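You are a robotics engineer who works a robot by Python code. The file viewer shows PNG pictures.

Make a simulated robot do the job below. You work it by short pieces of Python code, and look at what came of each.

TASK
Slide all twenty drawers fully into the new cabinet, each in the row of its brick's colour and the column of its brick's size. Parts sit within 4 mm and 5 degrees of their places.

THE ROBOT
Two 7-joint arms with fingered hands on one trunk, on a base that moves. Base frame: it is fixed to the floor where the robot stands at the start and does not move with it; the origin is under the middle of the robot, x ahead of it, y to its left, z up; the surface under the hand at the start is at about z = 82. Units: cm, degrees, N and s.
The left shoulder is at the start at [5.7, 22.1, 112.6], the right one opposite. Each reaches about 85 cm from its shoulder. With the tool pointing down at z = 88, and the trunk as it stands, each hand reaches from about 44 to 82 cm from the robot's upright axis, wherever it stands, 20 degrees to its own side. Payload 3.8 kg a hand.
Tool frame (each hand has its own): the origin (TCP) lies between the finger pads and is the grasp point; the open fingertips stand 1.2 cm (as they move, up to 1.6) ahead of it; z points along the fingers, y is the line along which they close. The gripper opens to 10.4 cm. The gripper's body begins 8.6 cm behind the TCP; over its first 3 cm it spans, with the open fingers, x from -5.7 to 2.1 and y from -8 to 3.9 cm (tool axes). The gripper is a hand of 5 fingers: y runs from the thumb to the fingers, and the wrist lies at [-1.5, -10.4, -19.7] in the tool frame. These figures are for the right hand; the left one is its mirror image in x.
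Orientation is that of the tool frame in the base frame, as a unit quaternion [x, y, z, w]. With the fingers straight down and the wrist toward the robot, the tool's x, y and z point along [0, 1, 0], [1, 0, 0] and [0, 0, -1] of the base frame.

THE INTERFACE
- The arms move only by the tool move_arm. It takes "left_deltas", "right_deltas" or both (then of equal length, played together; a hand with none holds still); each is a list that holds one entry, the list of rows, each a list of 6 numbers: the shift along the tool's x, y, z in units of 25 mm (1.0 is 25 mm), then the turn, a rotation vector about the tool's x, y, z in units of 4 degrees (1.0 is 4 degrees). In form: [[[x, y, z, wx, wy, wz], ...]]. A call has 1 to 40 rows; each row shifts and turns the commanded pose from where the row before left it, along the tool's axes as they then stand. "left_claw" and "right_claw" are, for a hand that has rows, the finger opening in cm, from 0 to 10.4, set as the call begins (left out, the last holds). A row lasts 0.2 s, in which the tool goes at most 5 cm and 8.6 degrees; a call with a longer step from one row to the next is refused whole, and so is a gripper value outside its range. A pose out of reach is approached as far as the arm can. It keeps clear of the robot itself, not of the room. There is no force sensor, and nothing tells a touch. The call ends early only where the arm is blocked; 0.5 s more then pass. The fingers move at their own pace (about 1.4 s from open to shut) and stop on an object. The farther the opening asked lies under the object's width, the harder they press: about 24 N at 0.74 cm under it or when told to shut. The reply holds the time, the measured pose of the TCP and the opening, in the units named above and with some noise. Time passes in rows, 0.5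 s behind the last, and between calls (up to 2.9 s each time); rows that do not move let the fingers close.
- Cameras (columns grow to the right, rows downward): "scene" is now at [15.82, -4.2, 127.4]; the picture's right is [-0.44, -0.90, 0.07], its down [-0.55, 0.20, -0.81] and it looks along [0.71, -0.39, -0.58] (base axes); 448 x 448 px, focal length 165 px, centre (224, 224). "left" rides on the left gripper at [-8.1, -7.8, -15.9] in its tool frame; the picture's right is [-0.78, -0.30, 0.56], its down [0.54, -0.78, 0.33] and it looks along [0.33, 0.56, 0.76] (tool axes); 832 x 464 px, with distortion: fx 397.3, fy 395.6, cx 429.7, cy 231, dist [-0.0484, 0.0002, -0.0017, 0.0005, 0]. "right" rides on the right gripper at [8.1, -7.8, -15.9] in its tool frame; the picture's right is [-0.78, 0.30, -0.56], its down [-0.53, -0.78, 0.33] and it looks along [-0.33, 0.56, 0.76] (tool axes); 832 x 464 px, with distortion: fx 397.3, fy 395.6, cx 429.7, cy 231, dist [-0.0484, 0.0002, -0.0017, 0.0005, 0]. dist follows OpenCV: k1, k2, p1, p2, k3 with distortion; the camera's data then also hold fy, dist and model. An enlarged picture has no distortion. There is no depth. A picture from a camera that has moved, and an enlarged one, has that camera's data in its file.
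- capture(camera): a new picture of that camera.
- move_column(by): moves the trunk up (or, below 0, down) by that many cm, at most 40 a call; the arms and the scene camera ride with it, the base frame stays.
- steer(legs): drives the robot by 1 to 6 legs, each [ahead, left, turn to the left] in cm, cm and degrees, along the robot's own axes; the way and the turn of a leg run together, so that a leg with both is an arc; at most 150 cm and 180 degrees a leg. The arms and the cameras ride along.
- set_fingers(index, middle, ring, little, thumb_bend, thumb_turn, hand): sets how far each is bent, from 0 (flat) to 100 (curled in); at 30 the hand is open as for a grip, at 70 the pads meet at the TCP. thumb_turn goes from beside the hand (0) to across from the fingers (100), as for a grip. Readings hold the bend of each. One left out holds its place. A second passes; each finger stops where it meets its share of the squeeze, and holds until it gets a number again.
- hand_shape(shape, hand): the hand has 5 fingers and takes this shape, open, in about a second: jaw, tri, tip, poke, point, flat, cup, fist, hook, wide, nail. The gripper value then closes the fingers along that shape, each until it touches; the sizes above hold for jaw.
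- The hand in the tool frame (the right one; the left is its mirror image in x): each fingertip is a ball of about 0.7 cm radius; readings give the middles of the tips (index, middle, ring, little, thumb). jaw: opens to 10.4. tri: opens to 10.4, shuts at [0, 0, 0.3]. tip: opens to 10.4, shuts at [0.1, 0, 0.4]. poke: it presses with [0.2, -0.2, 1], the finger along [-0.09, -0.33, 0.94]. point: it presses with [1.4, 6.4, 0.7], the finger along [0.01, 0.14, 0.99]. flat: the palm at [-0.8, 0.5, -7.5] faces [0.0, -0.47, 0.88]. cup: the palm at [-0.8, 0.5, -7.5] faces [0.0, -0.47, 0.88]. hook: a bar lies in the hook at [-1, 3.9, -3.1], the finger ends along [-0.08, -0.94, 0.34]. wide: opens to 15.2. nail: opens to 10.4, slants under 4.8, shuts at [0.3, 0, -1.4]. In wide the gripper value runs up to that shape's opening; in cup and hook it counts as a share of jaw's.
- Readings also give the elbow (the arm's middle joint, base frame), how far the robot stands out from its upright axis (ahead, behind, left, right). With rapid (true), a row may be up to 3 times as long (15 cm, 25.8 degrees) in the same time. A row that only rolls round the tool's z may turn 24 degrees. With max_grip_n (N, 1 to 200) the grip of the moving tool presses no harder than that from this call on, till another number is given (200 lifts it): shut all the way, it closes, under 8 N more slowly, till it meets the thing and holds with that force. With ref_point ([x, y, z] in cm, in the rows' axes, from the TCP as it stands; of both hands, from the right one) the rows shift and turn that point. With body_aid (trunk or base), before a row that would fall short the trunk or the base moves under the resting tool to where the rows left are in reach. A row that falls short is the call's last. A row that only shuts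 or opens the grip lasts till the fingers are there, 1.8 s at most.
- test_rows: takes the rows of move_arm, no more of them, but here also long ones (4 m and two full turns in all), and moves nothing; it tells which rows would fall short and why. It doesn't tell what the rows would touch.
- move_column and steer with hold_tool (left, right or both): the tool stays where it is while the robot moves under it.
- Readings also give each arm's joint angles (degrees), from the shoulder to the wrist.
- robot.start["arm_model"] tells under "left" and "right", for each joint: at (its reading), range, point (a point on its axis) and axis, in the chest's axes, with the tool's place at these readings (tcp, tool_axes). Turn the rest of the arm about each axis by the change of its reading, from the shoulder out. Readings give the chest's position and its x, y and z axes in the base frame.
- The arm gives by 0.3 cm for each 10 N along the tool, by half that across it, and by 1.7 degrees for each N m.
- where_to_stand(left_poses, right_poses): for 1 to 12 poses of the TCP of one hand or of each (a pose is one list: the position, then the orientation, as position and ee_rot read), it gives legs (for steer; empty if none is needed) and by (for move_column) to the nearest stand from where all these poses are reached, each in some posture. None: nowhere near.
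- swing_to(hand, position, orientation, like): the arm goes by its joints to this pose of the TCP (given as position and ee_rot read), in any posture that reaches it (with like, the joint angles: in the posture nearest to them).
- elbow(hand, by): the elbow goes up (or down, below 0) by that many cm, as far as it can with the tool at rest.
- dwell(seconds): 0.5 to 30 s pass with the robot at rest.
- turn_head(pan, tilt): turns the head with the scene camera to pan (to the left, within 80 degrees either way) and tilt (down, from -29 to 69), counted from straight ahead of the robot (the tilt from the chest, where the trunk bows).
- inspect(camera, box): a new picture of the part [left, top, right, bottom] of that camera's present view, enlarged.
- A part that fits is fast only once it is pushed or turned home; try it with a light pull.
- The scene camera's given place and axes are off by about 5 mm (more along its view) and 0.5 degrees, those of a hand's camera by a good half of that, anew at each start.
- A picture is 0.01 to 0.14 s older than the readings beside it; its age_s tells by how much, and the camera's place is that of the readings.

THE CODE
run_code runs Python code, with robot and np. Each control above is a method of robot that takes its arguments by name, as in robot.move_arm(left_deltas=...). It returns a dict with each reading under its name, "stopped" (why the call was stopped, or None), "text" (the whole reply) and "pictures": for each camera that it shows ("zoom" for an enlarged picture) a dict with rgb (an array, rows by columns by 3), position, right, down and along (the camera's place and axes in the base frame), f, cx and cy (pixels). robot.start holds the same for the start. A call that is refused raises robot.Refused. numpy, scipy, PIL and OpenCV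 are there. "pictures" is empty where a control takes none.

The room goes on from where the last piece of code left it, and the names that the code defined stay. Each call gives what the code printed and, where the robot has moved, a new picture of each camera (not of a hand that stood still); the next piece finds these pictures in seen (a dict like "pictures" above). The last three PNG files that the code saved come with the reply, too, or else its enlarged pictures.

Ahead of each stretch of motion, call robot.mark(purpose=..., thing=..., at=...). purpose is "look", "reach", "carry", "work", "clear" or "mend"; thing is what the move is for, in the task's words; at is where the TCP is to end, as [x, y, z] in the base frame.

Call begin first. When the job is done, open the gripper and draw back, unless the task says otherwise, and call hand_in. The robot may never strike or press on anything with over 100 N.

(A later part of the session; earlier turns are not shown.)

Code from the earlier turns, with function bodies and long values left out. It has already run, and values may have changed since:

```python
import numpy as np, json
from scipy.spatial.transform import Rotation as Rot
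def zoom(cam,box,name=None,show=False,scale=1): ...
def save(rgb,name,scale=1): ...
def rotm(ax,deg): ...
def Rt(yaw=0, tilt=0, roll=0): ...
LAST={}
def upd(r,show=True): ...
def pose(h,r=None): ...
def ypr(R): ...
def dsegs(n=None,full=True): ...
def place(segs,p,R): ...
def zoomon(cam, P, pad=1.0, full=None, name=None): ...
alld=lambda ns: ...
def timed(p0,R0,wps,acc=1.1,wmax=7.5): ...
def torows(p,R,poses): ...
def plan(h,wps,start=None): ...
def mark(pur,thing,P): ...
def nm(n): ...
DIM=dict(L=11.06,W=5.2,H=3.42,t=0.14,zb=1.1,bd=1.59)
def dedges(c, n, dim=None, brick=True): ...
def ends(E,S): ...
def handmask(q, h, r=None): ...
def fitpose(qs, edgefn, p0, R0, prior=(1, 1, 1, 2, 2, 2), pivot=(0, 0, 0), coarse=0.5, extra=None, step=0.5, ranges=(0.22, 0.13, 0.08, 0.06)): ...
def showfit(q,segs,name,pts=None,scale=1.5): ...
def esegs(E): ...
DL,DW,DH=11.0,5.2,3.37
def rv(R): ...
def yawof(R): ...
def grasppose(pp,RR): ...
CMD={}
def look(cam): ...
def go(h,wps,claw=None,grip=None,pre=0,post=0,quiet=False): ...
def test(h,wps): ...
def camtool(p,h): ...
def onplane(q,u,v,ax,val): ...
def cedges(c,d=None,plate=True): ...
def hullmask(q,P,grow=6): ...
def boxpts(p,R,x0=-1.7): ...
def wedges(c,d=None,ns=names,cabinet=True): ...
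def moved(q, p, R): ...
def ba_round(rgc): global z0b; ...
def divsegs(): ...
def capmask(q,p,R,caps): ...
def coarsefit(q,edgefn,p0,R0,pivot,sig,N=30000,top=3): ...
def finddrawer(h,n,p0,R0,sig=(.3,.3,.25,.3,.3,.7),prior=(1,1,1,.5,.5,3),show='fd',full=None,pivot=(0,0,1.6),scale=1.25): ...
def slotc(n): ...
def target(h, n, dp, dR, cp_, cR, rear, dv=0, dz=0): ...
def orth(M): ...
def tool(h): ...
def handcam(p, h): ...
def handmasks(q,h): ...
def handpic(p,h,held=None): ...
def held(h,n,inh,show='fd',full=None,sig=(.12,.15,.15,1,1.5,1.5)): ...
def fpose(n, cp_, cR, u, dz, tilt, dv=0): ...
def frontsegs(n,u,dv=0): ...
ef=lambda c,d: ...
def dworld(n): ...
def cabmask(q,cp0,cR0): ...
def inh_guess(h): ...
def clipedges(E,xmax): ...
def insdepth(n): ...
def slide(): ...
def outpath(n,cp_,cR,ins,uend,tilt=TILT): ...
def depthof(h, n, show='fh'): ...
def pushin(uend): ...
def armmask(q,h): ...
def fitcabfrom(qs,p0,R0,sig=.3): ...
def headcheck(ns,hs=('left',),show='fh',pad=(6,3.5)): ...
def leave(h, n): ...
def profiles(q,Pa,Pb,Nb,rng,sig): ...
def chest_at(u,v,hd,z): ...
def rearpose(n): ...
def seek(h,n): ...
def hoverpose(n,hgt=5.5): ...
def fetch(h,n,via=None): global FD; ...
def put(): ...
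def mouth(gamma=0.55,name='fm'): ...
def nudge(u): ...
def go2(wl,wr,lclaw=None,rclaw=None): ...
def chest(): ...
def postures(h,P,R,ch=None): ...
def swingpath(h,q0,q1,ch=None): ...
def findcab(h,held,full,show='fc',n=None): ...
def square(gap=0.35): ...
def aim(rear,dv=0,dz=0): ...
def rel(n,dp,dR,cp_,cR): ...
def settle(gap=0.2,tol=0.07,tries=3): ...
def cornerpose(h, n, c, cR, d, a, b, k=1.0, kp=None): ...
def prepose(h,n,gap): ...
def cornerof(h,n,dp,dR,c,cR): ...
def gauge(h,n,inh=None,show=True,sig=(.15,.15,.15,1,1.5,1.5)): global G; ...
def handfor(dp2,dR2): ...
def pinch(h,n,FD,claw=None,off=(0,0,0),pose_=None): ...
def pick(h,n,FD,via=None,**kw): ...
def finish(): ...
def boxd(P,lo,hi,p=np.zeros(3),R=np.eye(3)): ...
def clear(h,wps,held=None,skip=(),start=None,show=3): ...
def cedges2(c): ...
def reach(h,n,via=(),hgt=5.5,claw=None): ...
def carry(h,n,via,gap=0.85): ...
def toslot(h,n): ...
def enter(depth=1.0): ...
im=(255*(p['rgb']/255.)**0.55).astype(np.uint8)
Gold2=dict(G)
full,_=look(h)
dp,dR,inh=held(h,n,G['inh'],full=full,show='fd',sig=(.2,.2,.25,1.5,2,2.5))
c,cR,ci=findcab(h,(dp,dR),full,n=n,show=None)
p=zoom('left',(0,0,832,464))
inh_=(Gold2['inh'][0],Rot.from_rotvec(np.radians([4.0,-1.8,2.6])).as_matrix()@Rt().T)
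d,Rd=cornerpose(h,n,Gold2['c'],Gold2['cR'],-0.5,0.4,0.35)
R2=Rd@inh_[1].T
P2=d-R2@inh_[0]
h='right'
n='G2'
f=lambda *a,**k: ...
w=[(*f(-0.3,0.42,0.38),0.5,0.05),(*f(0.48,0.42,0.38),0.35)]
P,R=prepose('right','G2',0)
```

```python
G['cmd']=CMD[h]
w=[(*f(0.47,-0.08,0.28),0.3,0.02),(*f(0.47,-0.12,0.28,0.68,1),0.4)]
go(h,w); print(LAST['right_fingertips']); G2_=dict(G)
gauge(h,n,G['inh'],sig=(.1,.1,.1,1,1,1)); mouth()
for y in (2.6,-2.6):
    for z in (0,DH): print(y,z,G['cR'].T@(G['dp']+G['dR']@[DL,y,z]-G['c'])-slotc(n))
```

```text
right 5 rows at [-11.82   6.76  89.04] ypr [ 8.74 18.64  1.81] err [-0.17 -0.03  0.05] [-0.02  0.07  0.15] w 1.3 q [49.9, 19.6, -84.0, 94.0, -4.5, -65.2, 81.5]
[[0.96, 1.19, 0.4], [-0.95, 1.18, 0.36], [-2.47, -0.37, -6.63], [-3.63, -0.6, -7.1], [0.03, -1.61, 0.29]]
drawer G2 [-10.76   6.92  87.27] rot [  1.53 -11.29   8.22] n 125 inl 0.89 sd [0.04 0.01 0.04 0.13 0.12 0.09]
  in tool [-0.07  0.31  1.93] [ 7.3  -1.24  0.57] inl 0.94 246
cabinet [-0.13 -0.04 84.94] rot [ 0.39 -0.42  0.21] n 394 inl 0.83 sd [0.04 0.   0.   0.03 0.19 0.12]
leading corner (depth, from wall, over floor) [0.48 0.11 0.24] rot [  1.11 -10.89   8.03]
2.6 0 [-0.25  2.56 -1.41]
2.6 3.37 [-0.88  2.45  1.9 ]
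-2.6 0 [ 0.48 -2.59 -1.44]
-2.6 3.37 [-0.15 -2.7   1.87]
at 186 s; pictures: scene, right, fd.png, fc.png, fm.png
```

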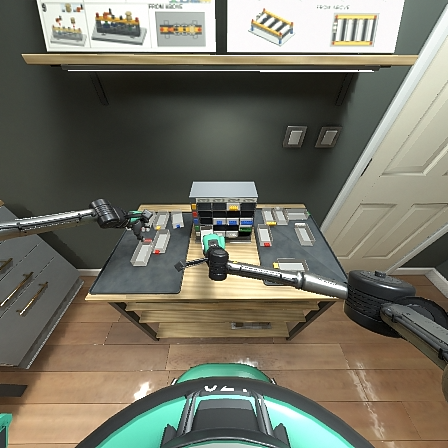

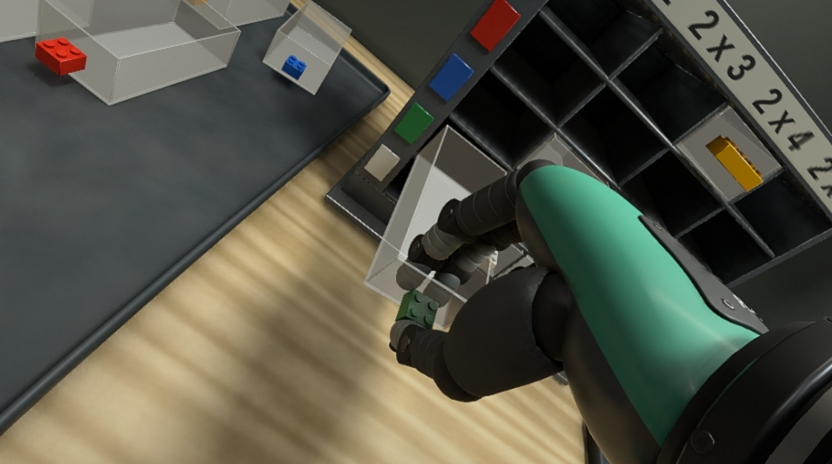

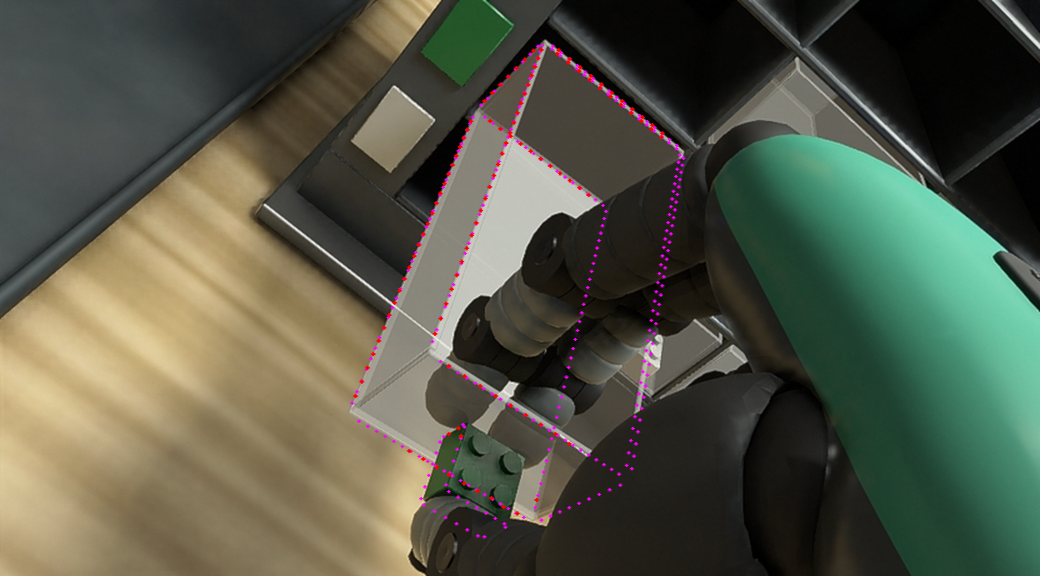

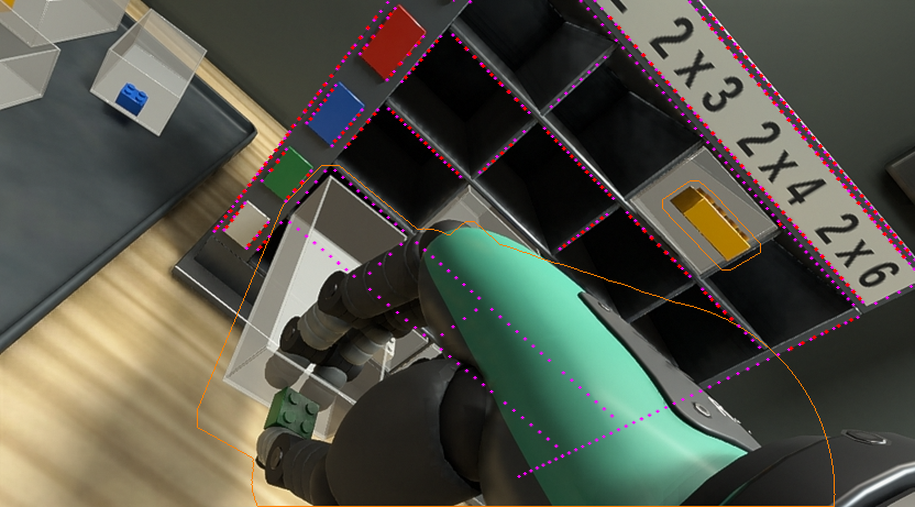

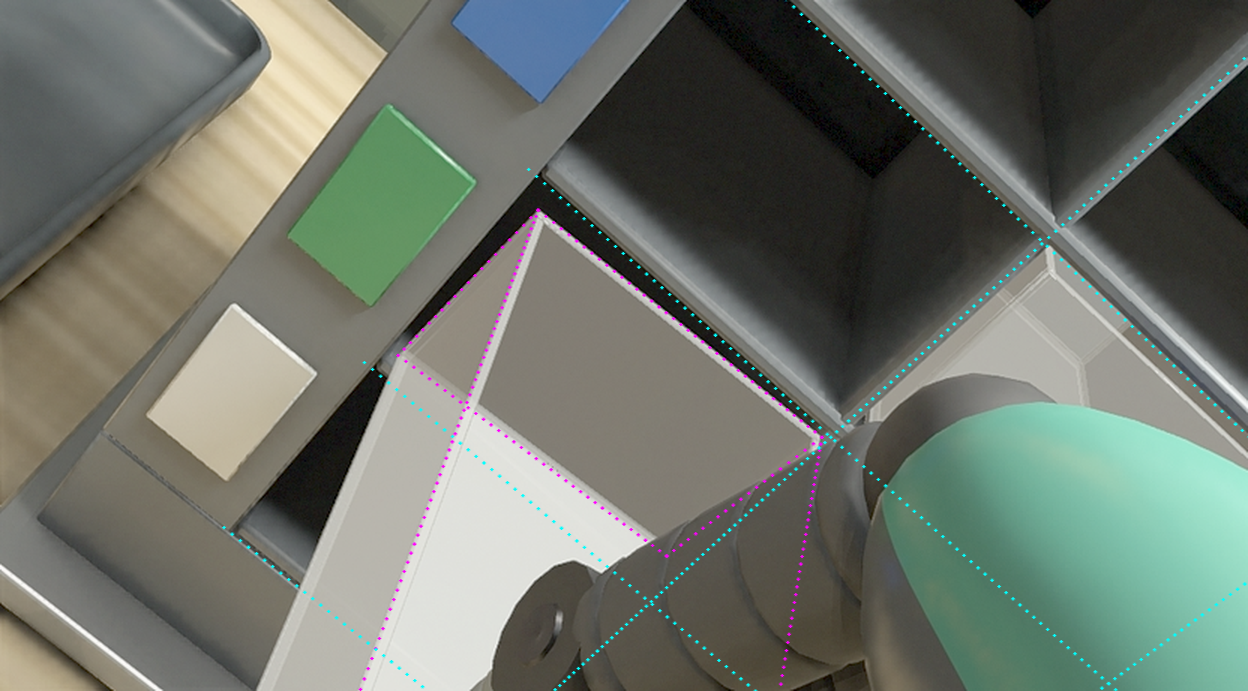

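```python
G['cmd']=CMD[h]
def corners():
    print({(y,z):(G['cR'].T@(G['dp']+G['dR']@[DL,y,z]-G['c'])-slotc(G['n'])).round(2).tolist() for y in (2.6,-2.6) for z in (0,DH)})
w=[(*f(0.47,0.02,0.24,0.5,1),0.45,0.05),(*f(0.5,0.03,0.15,0,1),0.45)]
go(h,w); print(LAST['right_fingertips']); G3_=dict(G)
gauge(h,n,G['inh'],sig=(.1,.1,.1,1,1,1)); mouth(); corners()
```

```text
right 5 rows at [-11.47   8.39  88.95] ypr [ 0.8  18.71  1.23] err [-0.08  0.01  0.08] [-0.28  0.02  0.11] w 1.3 q [49.4, 12.2, -83.7, 88.2, -6.7, -73.5, 85.7]
[[0.96, 1.19, 0.4], [-0.79, 1.19, 0.38], [-2.47, -0.37, -6.63], [-3.63, -0.6, -7.1], [0.13, -1.61, 0.26]]
drawer G2 [-10.5    8.39  87.18] rot [ -0.17 -11.86  -0.15] n 124 inl 0.89 sd [0.04 0.02 0.04 0.13 0.13 0.09]
  in tool [-0.06  0.32  1.93] [ 6.77 -1.88  0.78] inl 0.91 247
cabinet [-0.15 -0.08 84.85] rot [ 0.53 -0.4   0.16] n 336 inl 0.81 sd [0.05 0.01 0.   0.03 0.19 0.1 ]
leading corner (depth, from wall, over floor) [0.49 0.04 0.35] rot [ -0.72 -11.55  -0.25]
{(2.6, 0): [0.52, 2.54, -1.4], (2.6, 3.37): [-0.15, 2.58, 1.9], (-2.6, 0): [0.49, -2.66, -1.33], (-2.6, 3.37): [-0.18, -2.62, 1.97]}
at 187 s; pictures: scene, right, fd.png, fc.png, fm.png
```

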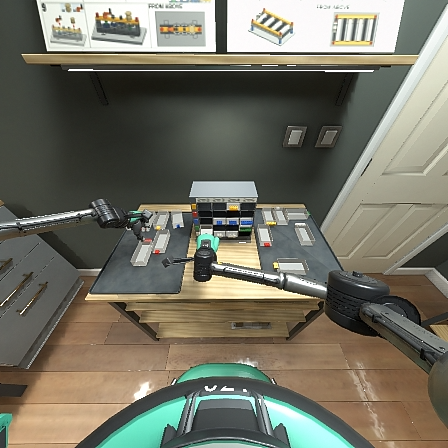

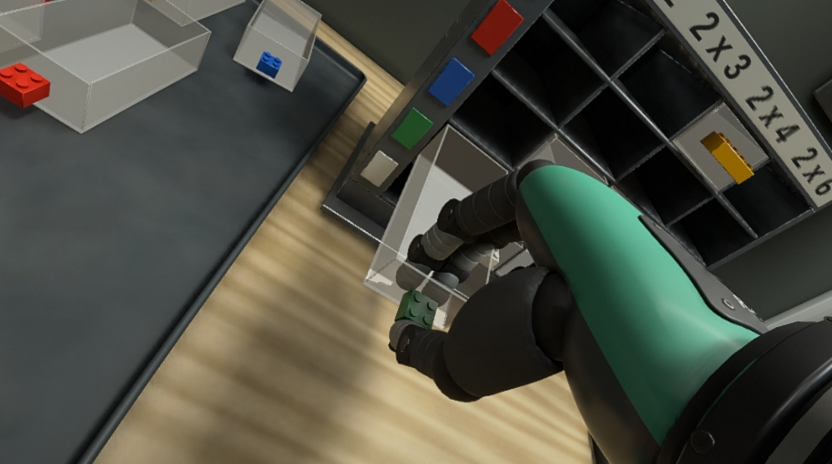

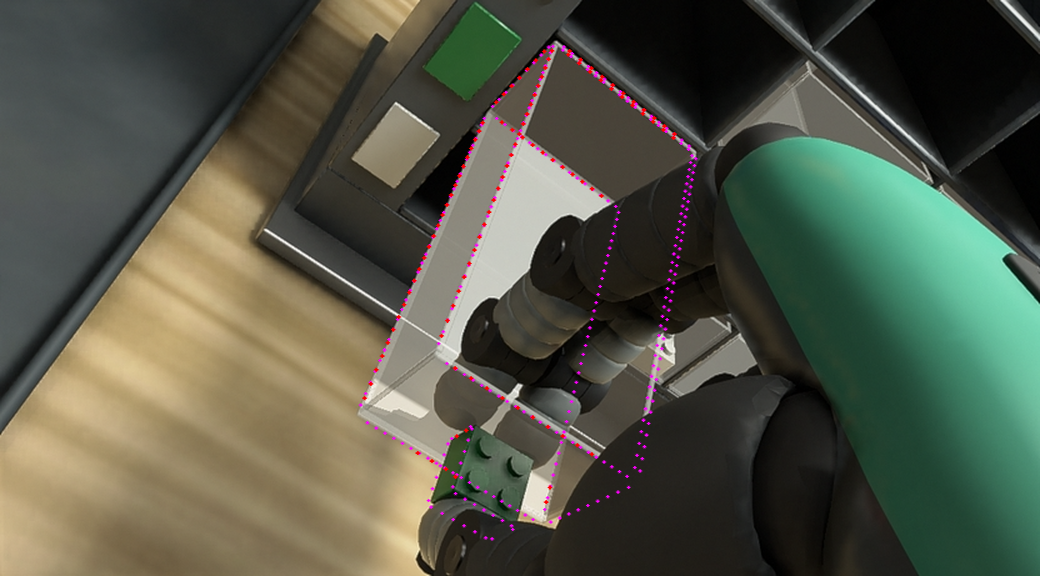

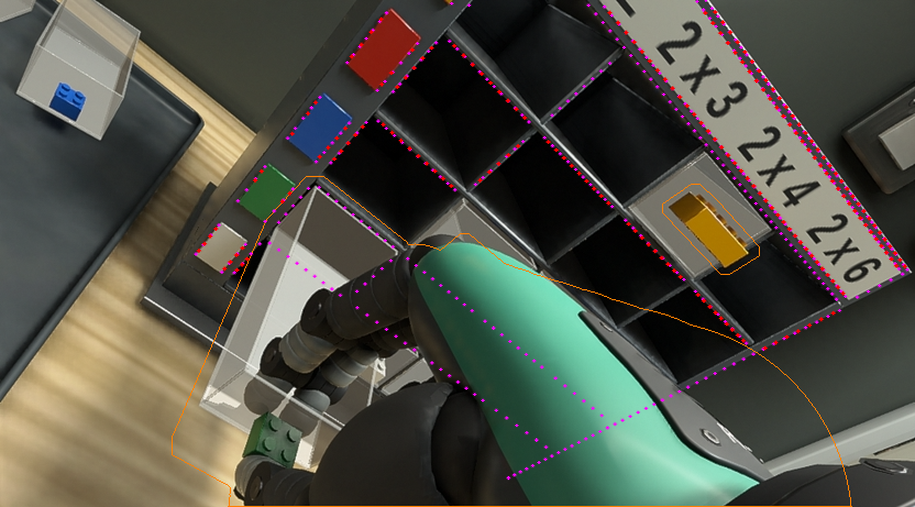

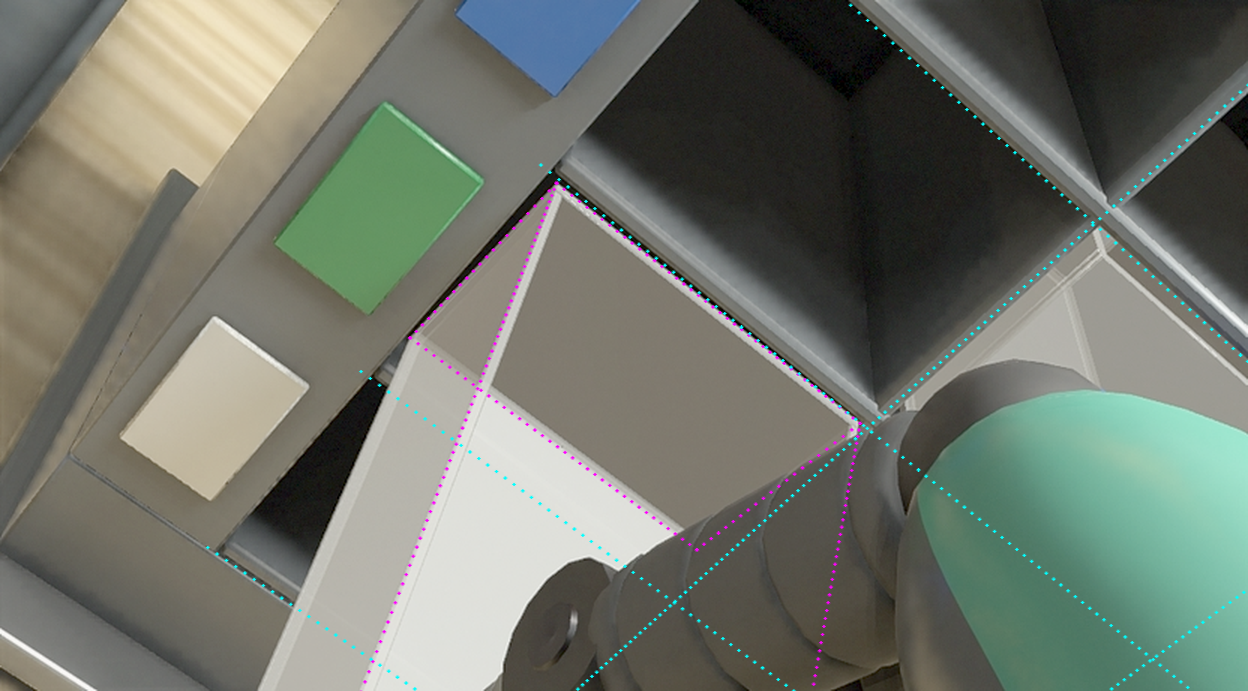

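```python
def checkin(depth,e0=None):
    h,n=G['h'],G['n']
    e=pose(h)[0]-CMD[h][0]; full,_=look(h); p,R=tool(h); dp0,dR0=p+R@G['inh'][0],R@G['inh'][1]
    c,cR,ci=findcab(h,(dp0,dR0),full,n=n,show=None)
    q=handpic(zoomon(h,place(dsegs(n),dp0,dR0),1.15,full),h)
    ef=lambda cc,d:clipedges(dedges(cc,n,d),DL-depth-1.0)
    a,b=coarsefit(q,ef,dp0,dR0,(0,0,1.6),(.08,.15,.08,.5,.8,1.0),N=12000)
    dp,dR,inf=fitpose([q],ef,a,b,prior=(.1,.1,.1,.5,.5,.5),coarse=0,pivot=(0,0,1.6),ranges=(0.1,0.06),step=0.4)
    print('entered: reading err',e,'(before',e0,') inl',round(inf['inl'],2)); r=rel(n,dp,dR,c,cR)
    q2=dict(q);q2['mask']=None; showfit(q2,[place(esegs(ef(dR.T@(q['position']-dp),DIM)),dp,dR)],'fe',inf['pts'][0],1.0)
    G.update(depth=depth,c2=c,cR2=cR)
    return abs(r[0][0]-depth)<0.3 and abs(r[0][1])<0.25 and abs(r[0][2])<0.35
G['cmd']=CMD[h]; P0,R0=CMD[h]
poses=[f(0.5,0.08,0.15,0,1),f(0.52,0.08,0.02,0,1),f(0.56,0.08,0.0,0,0.8),f(0.62,0.08,-0.02,0,0.58),f(0.7,0.08,-0.03,0,0.36),f(0.83,0.08,-0.01,0,0.15),f(1.0,0.08,0.05,0,0)]
G['fin']=[f(x,0.1,0.09,0) for x in (1.0,DL)]
upd(robot.move_arm(right_deltas=[torows(P0,R0,poses)])); CMD[h]=poses[-1]
ok=checkin(1.0); print(ok)
if ok and slide(): u=finish(); print(u)
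```

```text
cabinet [-0.16 -0.09 84.91] rot [ 0.26 -0.33 -0.04] n 305 inl 0.85 sd [0.03 0.01 0.01 0.03 0.17 0.09]
entered: reading err [-0.16 -0.06  0.03] (before None ) inl 0.84
against slot: rear [ 0.95 -0.05  0.03] front [-10.05  -0.04  -0.05] rot [-0.01 -0.46 -0.05]
True
right 4 rows at [-6.87  8.37 91.02] ypr [0.99 7.19 2.24] err [-0.03 -0.01  0.03] [-0.12 -0.01  0.21] w 1.26 q [55.6, 8.4, -75.9, 77.6, 12.9, -69.6, 72.4]
right 17 rows at [-4.88  8.46 89.57] ypr [-0.33 41.19  0.43] err [-0.09  0.03 -0.02] [ 0.06  0.14 -0.01] w 3.34 q [51.0, 6.3, -91.8, 71.3, -31.4, -68.8, 104.6]
cabinet (head) [-0.42  0.11 84.74] [ 0.04 -0.14  0.07] inl 0.97 477
  G2 front at u=0.00 (edge 24.2)
0.0
at 196 s; pictures: scene, right, fe.png, fh.png
```

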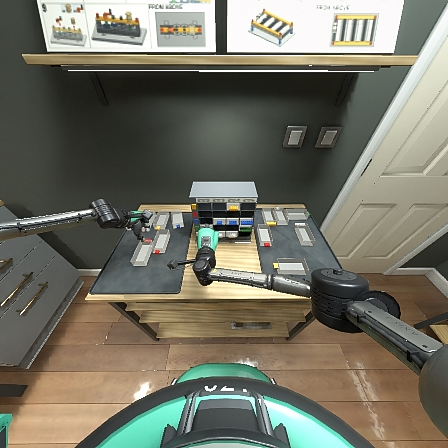

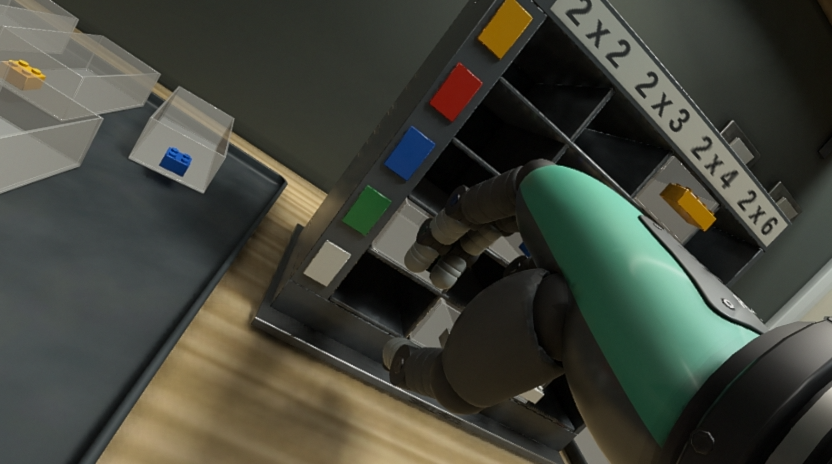

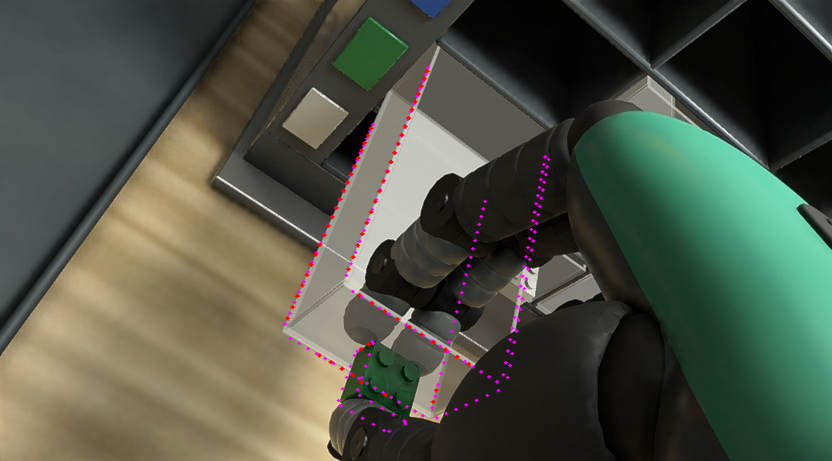

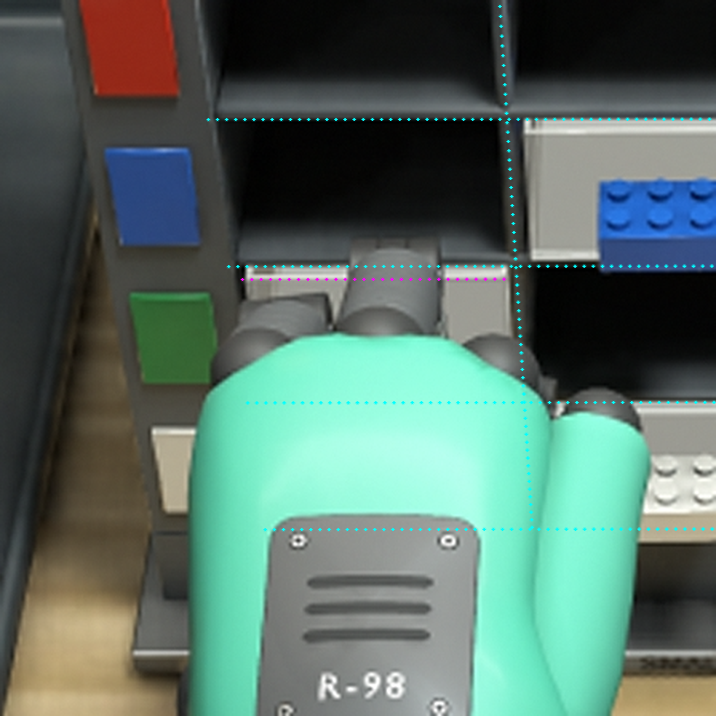

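```python
YAW=9; PIT=11
def fp(d,a,b,k=1.0,kp=None,py=0,pp=0):
    # hand pose for that corner pose; py, pp: extra turn about the pinch that presses the rear end that far against the side wall / the floor
    h,n=G['h'],G['n']; s=1 if h=='left' else -1; dp,dR=cornerpose(h,n,G['c'],G['cR'],d,a,b,k,kp); piv=dp+dR@[-0.3,0,1.6]
    X=rotm([0,0,1],s*np.degrees(py/11.3))@rotm([0,1,0],np.degrees(pp/11.3)); return handfor(piv+X@(dp-piv),X@dR)
def cornersin():
    return {(y,z):G['cR'].T@(G['dp']+G['dR']@[DL,y,z]-G['c'])-slotc(G['n']) for y in (2.6,-2.6) for z in (0,DH)}
def play(h,poses):
    upd(robot.move_arm(**{h+'_deltas':[torows(*CMD[h],poses)]})); CMD[h]=None if LAST.get('stopped') else poses[-1]; return CMD[h] is not None
def hook():
    h,n=G['h'],G['n']; G['cmd']=CMD[h]; P0,R0=CMD[h]; d0=max(-0.25,min(-0.1,G['corner'][0]+0.1))
    poses=timed(P0,R0,[(*fp(d0,0.38,0.36),0.5)])+[fp(0.15,0.38,0.36),fp(0.44,0.36,0.34),fp(0.46,0.15,0.3),fp(0.46,0.08,0.28,1,1,0.08),fp(0.46,0.07,0.28,0.84,1,0.13),fp(0.46,0.06,0.27,0.69,1,0.18),
           fp(0.46,0.05,0.26,0.54,1,0.23),fp(0.46,0.04,0.24,0.39,1,0.26),fp(0.47,0.04,0.22,0.19,1,0.24),fp(0.48,0.06,0.2,0,1,0.18)]
    if not play(h,poses): return False
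    inh=G['inh']; s=1 if h=='left' else -1; p,R=tool(h); guess=(inh[0],R.T@rotm([0,0,1],-s*0.8)@R@inh[1])
    gauge(h,n,guess,show=False,sig=(.1,.1,.1,1,1,1.2)); K=cornersin(); print('  corners',{k:v.round(2).tolist() for k,v in K.items()})
    return min(K[(2.6,0)][0],K[(-2.6,0)][0])>0.22 and abs(K[(2.6,0)][1]+K[(-2.6,0)][1])<0.45 and -0.15<G['corner'][2]<0.55
def level():
    h,n=G['h'],G['n']; G['cmd']=CMD[h]; d=min(0.52,max(0.42,G['corner'][0])); b=G['corner'][2]
    poses=([fp(d,0.1,(b+0.08)/2,0,1)] if b>0.28 else [])+[fp(d+0.01,0.1,0.08,0,1,0,0.05),fp(d+0.05,0.1,0.06,0,0.82,0,0.09),fp(d+0.1,0.1,0.04,0,0.62,0,0.12),fp(d+0.18,0.1,0.02,0,0.4,0,0.12),fp(d+0.32,0.1,0.02,0,0.17,0,0.08),fp(1.0,0.1,0.05,0,0,0,0.03)]
    G['fin']=[fp(x,0.1,0.09,0) for x in (1.0,DL)]
    return play(h,poses) and checkin(1.0)
def enter():
    if not hook(): mouth(); return False
    return level()
if fetch('right','R3'): mouth()
```

```text
nearest: [(np.float64(0.7), 'brick G2', 'itip', np.float64(0.0)), (np.float64(1.8), 'cabinet', 'mdip', np.float64(0.0))]
right 15 rows at [ -4.17 -18.29  89.75] ypr [-0.47 -0.06  0.32] err [0.01 0.13 0.02] [0.32 0.06 0.11] w 3.36 q [60.5, 44.1, -77.9, 87.2, 38.2, -54.1, 55.6]
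drawer R3 [ -3.37 -18.6   82.33] rot [-0.18 -0.24 -0.84] n 152 inl 0.96 sd [0.01 0.01 0.03 0.13 0.11 0.08]
   against the map [ 0.16 -0.1   0.15] -0.3
pinch: err [-0.08  0.13 -0.17] width 1.4 [0.86, 1.3, 0.35] [-0.83, 1.22, 0.46] [-0.01, -1.59, 0.32]
  nearest: [(np.float64(1.0), 'cabinet', 'drawer', np.float64(0.99)), (np.float64(1.3), 'its brick Y6', 'drawer', np.float64(0.01)), (np.float64(1.8), 'brick Y4', 'drawer', np.float64(0.99))]
right 15 rows at [-13.36   1.21  96.7 ] ypr [ 9.37 13.32 -0.06] err [-0.14  0.1  -0.14] [ 0.03  0.24 -0.02] w 1.23 q [59.5, 31.6, -82.1, 111.1, 13.2, -73.6, 74.7]
drawer R3 [-12.28   1.3   95.19] rot [  3.05 -12.02   9.61] n 126 inl 0.84 sd [0.04 0.01 0.04 0.14 0.14 0.1 ]
  in tool [0.05 0.54 1.83] [1.3  2.17 0.  ] inl 0.9 245
cabinet [-0.18 -0.16 85.11] rot [ 0.2  -0.34 -0.16] n 603 inl 0.93 sd [0.02 0.01 0.   0.03 0.03 0.12]
leading corner (depth, from wall, over floor) [-0.98  0.56  0.35] rot [  2.87 -11.69   9.78]
at 205 s; pictures: scene, right, fd.png, fc.png, fm.png
```

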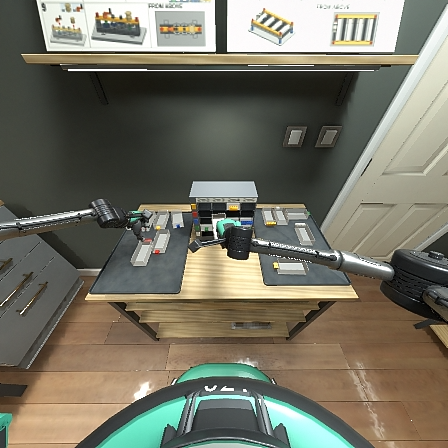

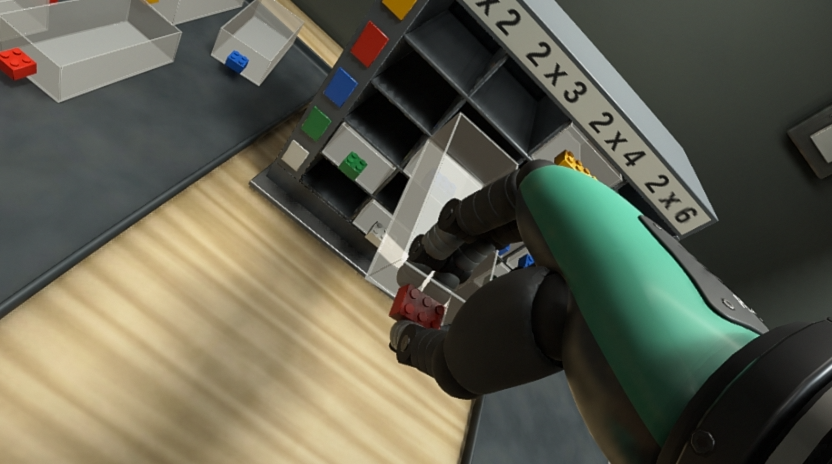

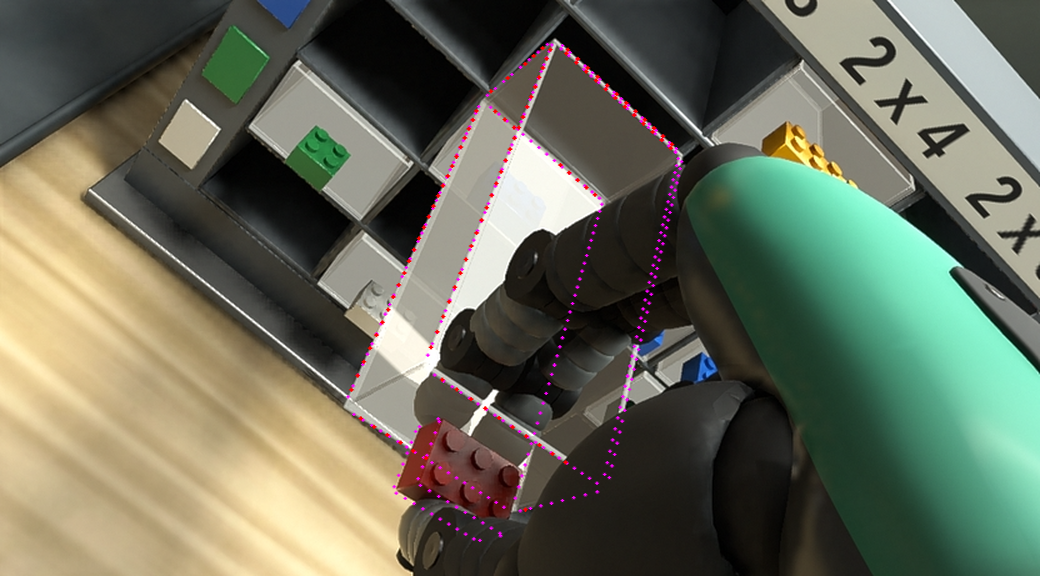

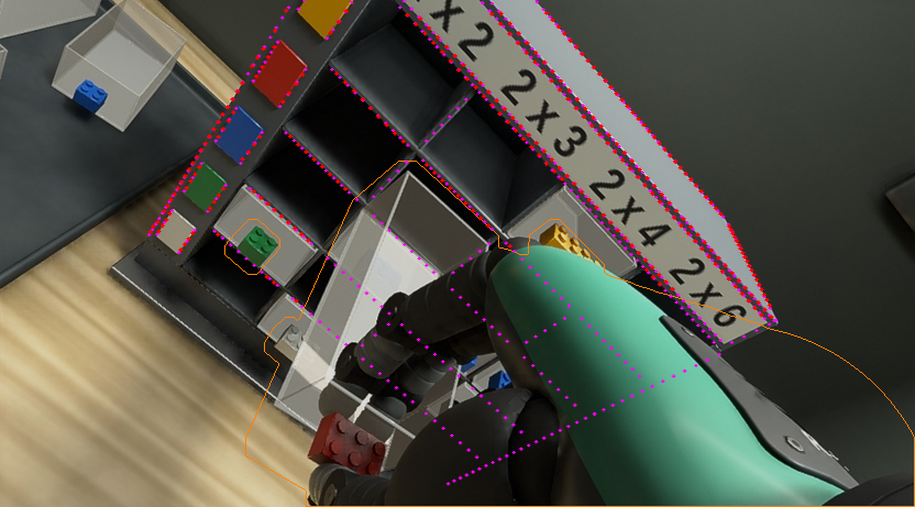

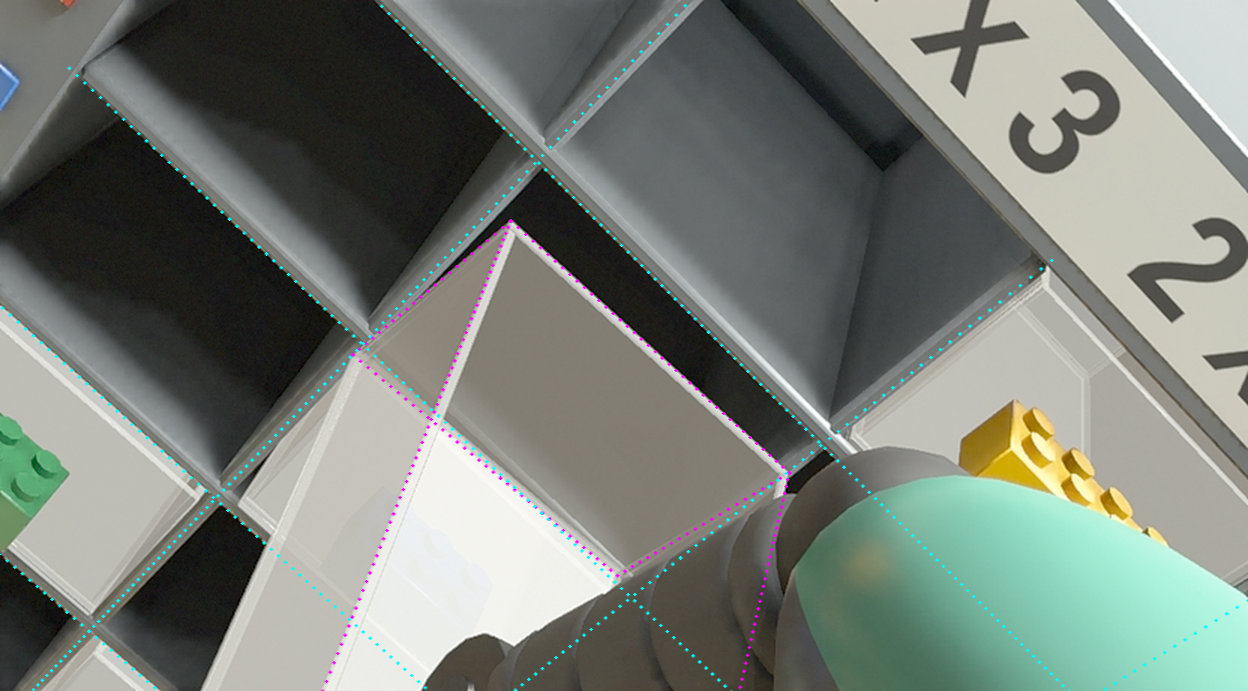

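```python
u=put(); print(u)
```

```text
drawer R3 [-10.56   2.67  95.14] rot [  0.5  -11.5   -0.18] n 123 inl 0.88 sd [0.04 0.02 0.04 0.15 0.15 0.11]
  in tool [0.08 0.54 1.83] [ 1.12  2.67 -0.84] inl 0.92 239
cabinet [-0.21 -0.09 85.02] rot [ 0.19 -0.5  -0.16] n 618 inl 0.92 sd [0.02 0.   0.   0.02 0.03 0.1 ]
leading corner (depth, from wall, over floor) [0.54 0.01 0.31] rot [  0.31 -11.01  -0.01]
  corners {(2.6, 0): [0.54, 2.51, -1.35], (2.6, 3.37): [-0.11, 2.49, 1.96], (-2.6, 0): [0.54, -2.69, -1.37], (-2.6, 3.37): [-0.11, -2.71, 1.93]}
cabinet [-0.29 -0.11 84.94] rot [ 0.34 -0.13 -0.34] n 549 inl 0.95 sd [0.01 0.   0.01 0.03 0.03 0.07]
entered: reading err [-0.01  0.07 -0.03] (before None ) inl 0.85
against slot: rear [ 0.98 -0.03  0.1 ] front [-10.02   0.02  -0.  ] rot [-0.34 -0.53 -0.27]
right 5 rows at [-6.86  2.82 98.76] ypr [-0.68  1.5  -2.69] err [-0.1   0.09 -0.05] [-0.23  0.14  0.29] w 1.22 q [65.9, 15.8, -74.8, 86.6, 28.4, -82.1, 66.7]
right 17 rows at [-5.06  2.86 97.28] ypr [-0.49 41.27  0.59] err [-0.15  0.17 -0.12] [ 0.1  -0.14  0.24] w 3.41 q [58.7, 21.0, -91.0, 93.5, -22.5, -74.0, 97.9]
cabinet (head) [-0.42  0.11 84.74] [ 0.04 -0.13  0.05] inl 0.96 437
  R3 front at u=0.00 (edge 23.7)
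0.0
at 216 s; pictures: scene, right, fe.png, fh.png
```

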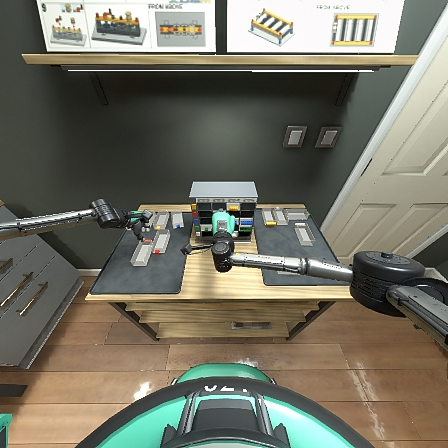

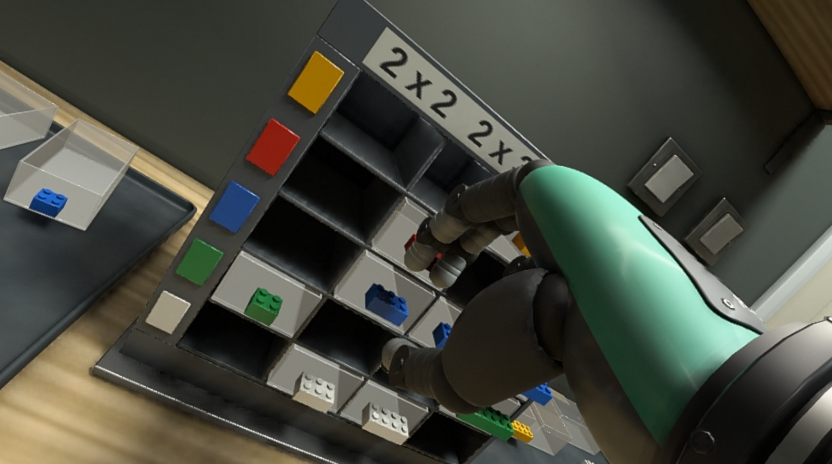

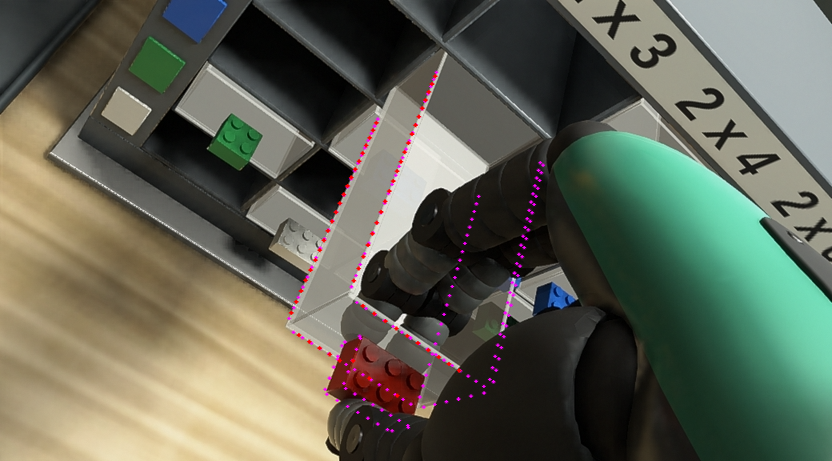

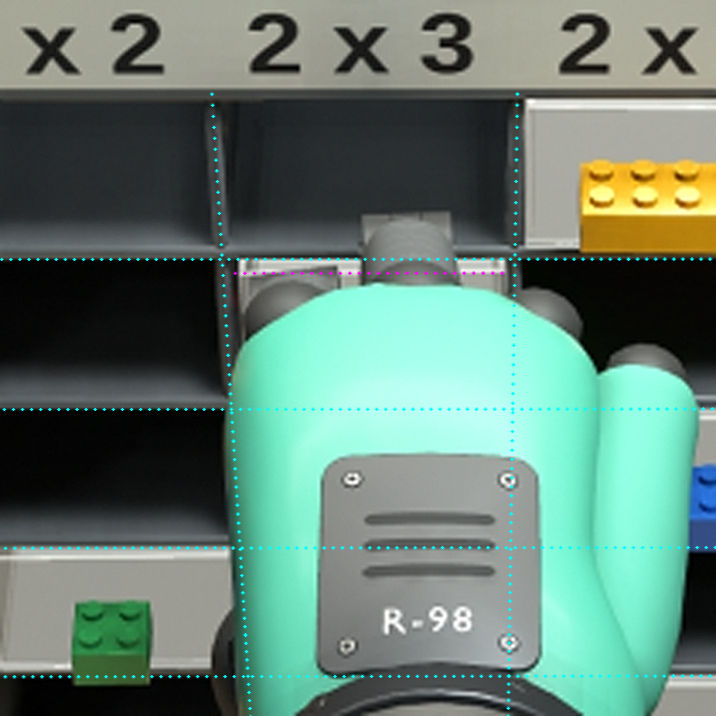

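```python
h='right'; n='Y3'; P,R=CMD[h]; Hh,RH=hoverpose(n); print(Hh,ypr(RH))
via=[(np.array([-13.,P[1]-1,97]),Rt(0,26),2.6,5),(np.array([-14.5,-17.5,93]),Rt(-62,4),3.5,6)]
w=via+[(Hh,RH,3.5),(Hh-[0,0,5.5],RH,1.5)]
clear(h,w,skip=(n,)); print(test(h,w))
rows=plan(h,w,CMD[h]); print(len(rows)); print(robot.test_rows(right_deltas=[rows])['text'])
print([ (j['range']) for j in robot.start['arm_model']['right']['joints']] if 'joints' in robot.start['arm_model']['right'] else robot.start['arm_model']['right'])
```

```text
[-15.14 -19.85  89.73] [-91.32  -0.     0.  ]
  nearest: [(np.float64(0.9), 'brick R3', 'itip', np.float64(0.0)), (np.float64(1.9), 'cabinet', 'mdip', np.float64(0.0)), (np.float64(2.4), 'brick Y4', 'mdip', np.float64(0.0))]
True
21
every row is in reach
right fingertips at the last pose, as now bent (base frame): [[32.4, -49.1, 83.9], [30.9, -48.4, 83.9], [30.4, -44.9, 89.8], [29.5, -44.4, 90.5], [33.4, -44.2, 84.0]]
{'at': [2.83, 86.08, 69.72, 112.14, 97.55, -115.17, 20.46], 'range': [[-66.0, 170.0], [-23.0, 147.0], [-147.0, 147.0], [2.0, 144.0], [-164.0, 164.0], [-115.0, 115.0], [-172.0, 172.0]], 'point': [[3.97, -15.19, 0.02], [3.97, -22.1, 0.03], [4.0, -30.84, -0.57], [4.96, -51.42, 0.85], [8.2, -50.9, 11.25], [14.37, -43.83, 31.49], [18.35, -43.84, 27.69]], 'axis': [[0.0, -1.0, 0.0001], [-0.9988, 0.0, -0.0496], [0.0034, -0.9977, -0.0681], [-0.954, -0.0236, 0.2989], [0.2764, 0.3169, 0.9073], [0.2405, -0.9369, 0.2539], [0.7246, -0.0008, -0.6892]], 'slides': [False, False, False, False, False, False, False], 'tcp': [27.9, -42.35, 13.74], 'tool_axes': [[0.0004, 1.0, -0.0007], [0.9865, -0.0003, 0.1639], [0.1639, -0.0008, -0.9865]]}
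at 216 s; pictures: scene
```

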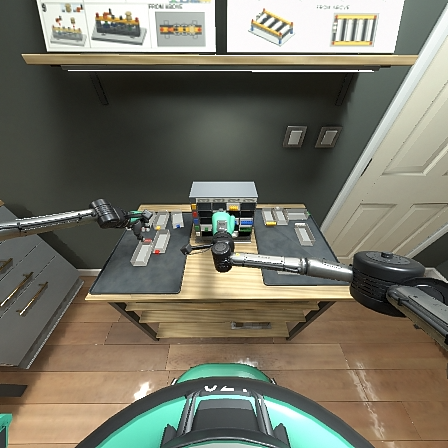

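```python
FD=reach(h,n,via)
if FD is not None:
    Pg,Rg=grasppose(*FD)
    cv=[(Pg+[0,0,5.2],Rg,1.8,1.2),(np.array([-17.,-14,95]),Rt(-50,3),3.0,6)]
    Pp,Rp=prepose(h,n,0.85); wt=[(Pg,Rg,1.5,0.1)]+cv+[(Pp+[-2.4,0,0.2],Rp,3.5,2.2),(Pp,Rp,1.2)]
    if test(h,wt) and pick(h,n,FD,via=cv): mouth()
```

```text
nearest: [(np.float64(0.9), 'brick R3', 'itip', np.float64(0.0)), (np.float64(1.9), 'cabinet', 'mdip', np.float64(0.0))]
right 17 rows at [-15.15 -19.82  89.72] ypr [-91.29  -0.     0.  ] err [-0.01  0.03 -0.01] [0.   0.   0.03] w 3.41 q [55.3, 30.6, -72.6, 87.4, 36.5, -115.6, 139.7]
drawer Y3 [-15.08 -20.85  82.36] rot [  0.06  -0.3  -91.33] n 159 inl 0.95 sd [0.01 0.01 0.03 0.11 0.12 0.08]
   against the map [ 0.21 -0.15  0.18] -0.0
pinch: err [-0.    0.07  0.08] width 1.54 [0.85, 1.33, 0.38] [-0.87, 1.37, 0.43] [-0.07, -1.5, 0.34]
  nearest: [(np.float64(0.7), 'cabinet', 'drawer', np.float64(0.99)), (np.float64(1.4), 'brick Y4', 'drawer', np.float64(0.94)), (np.float64(2.1), 'brick R3', 'drawer', np.float64(0.99))]
right 19 rows at [-13.24   1.04 100.97] ypr [ 9.21 13.72 -0.09] err [-0.   -0.04  0.24] [ 0.07 -0.17 -0.19] w 1.35 q [75.1, 33.0, -91.7, 114.3, 22.7, -74.1, 81.9]
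drawer Y3 [-12.12   1.18  99.02] rot [  2.4  -11.16   8.04] n 123 inl 0.89 sd [0.05 0.01 0.04 0.14 0.15 0.1 ]
  in tool [-0.09  0.7   1.95] [2.17 1.43 1.47] inl 0.93 251
cabinet [-0.27  0.01 84.83] rot [ 0.23 -0.1   0.03] n 540 inl 0.96 sd [0.02 0.01 0.01 0.03 0.03 0.1 ]
leading corner (depth, from wall, over floor) [-0.75  0.01  0.41] rot [  2.17 -11.11   8.05]
at 227 s; pictures: scene, right, fd.png, fc.png, fm.png
```

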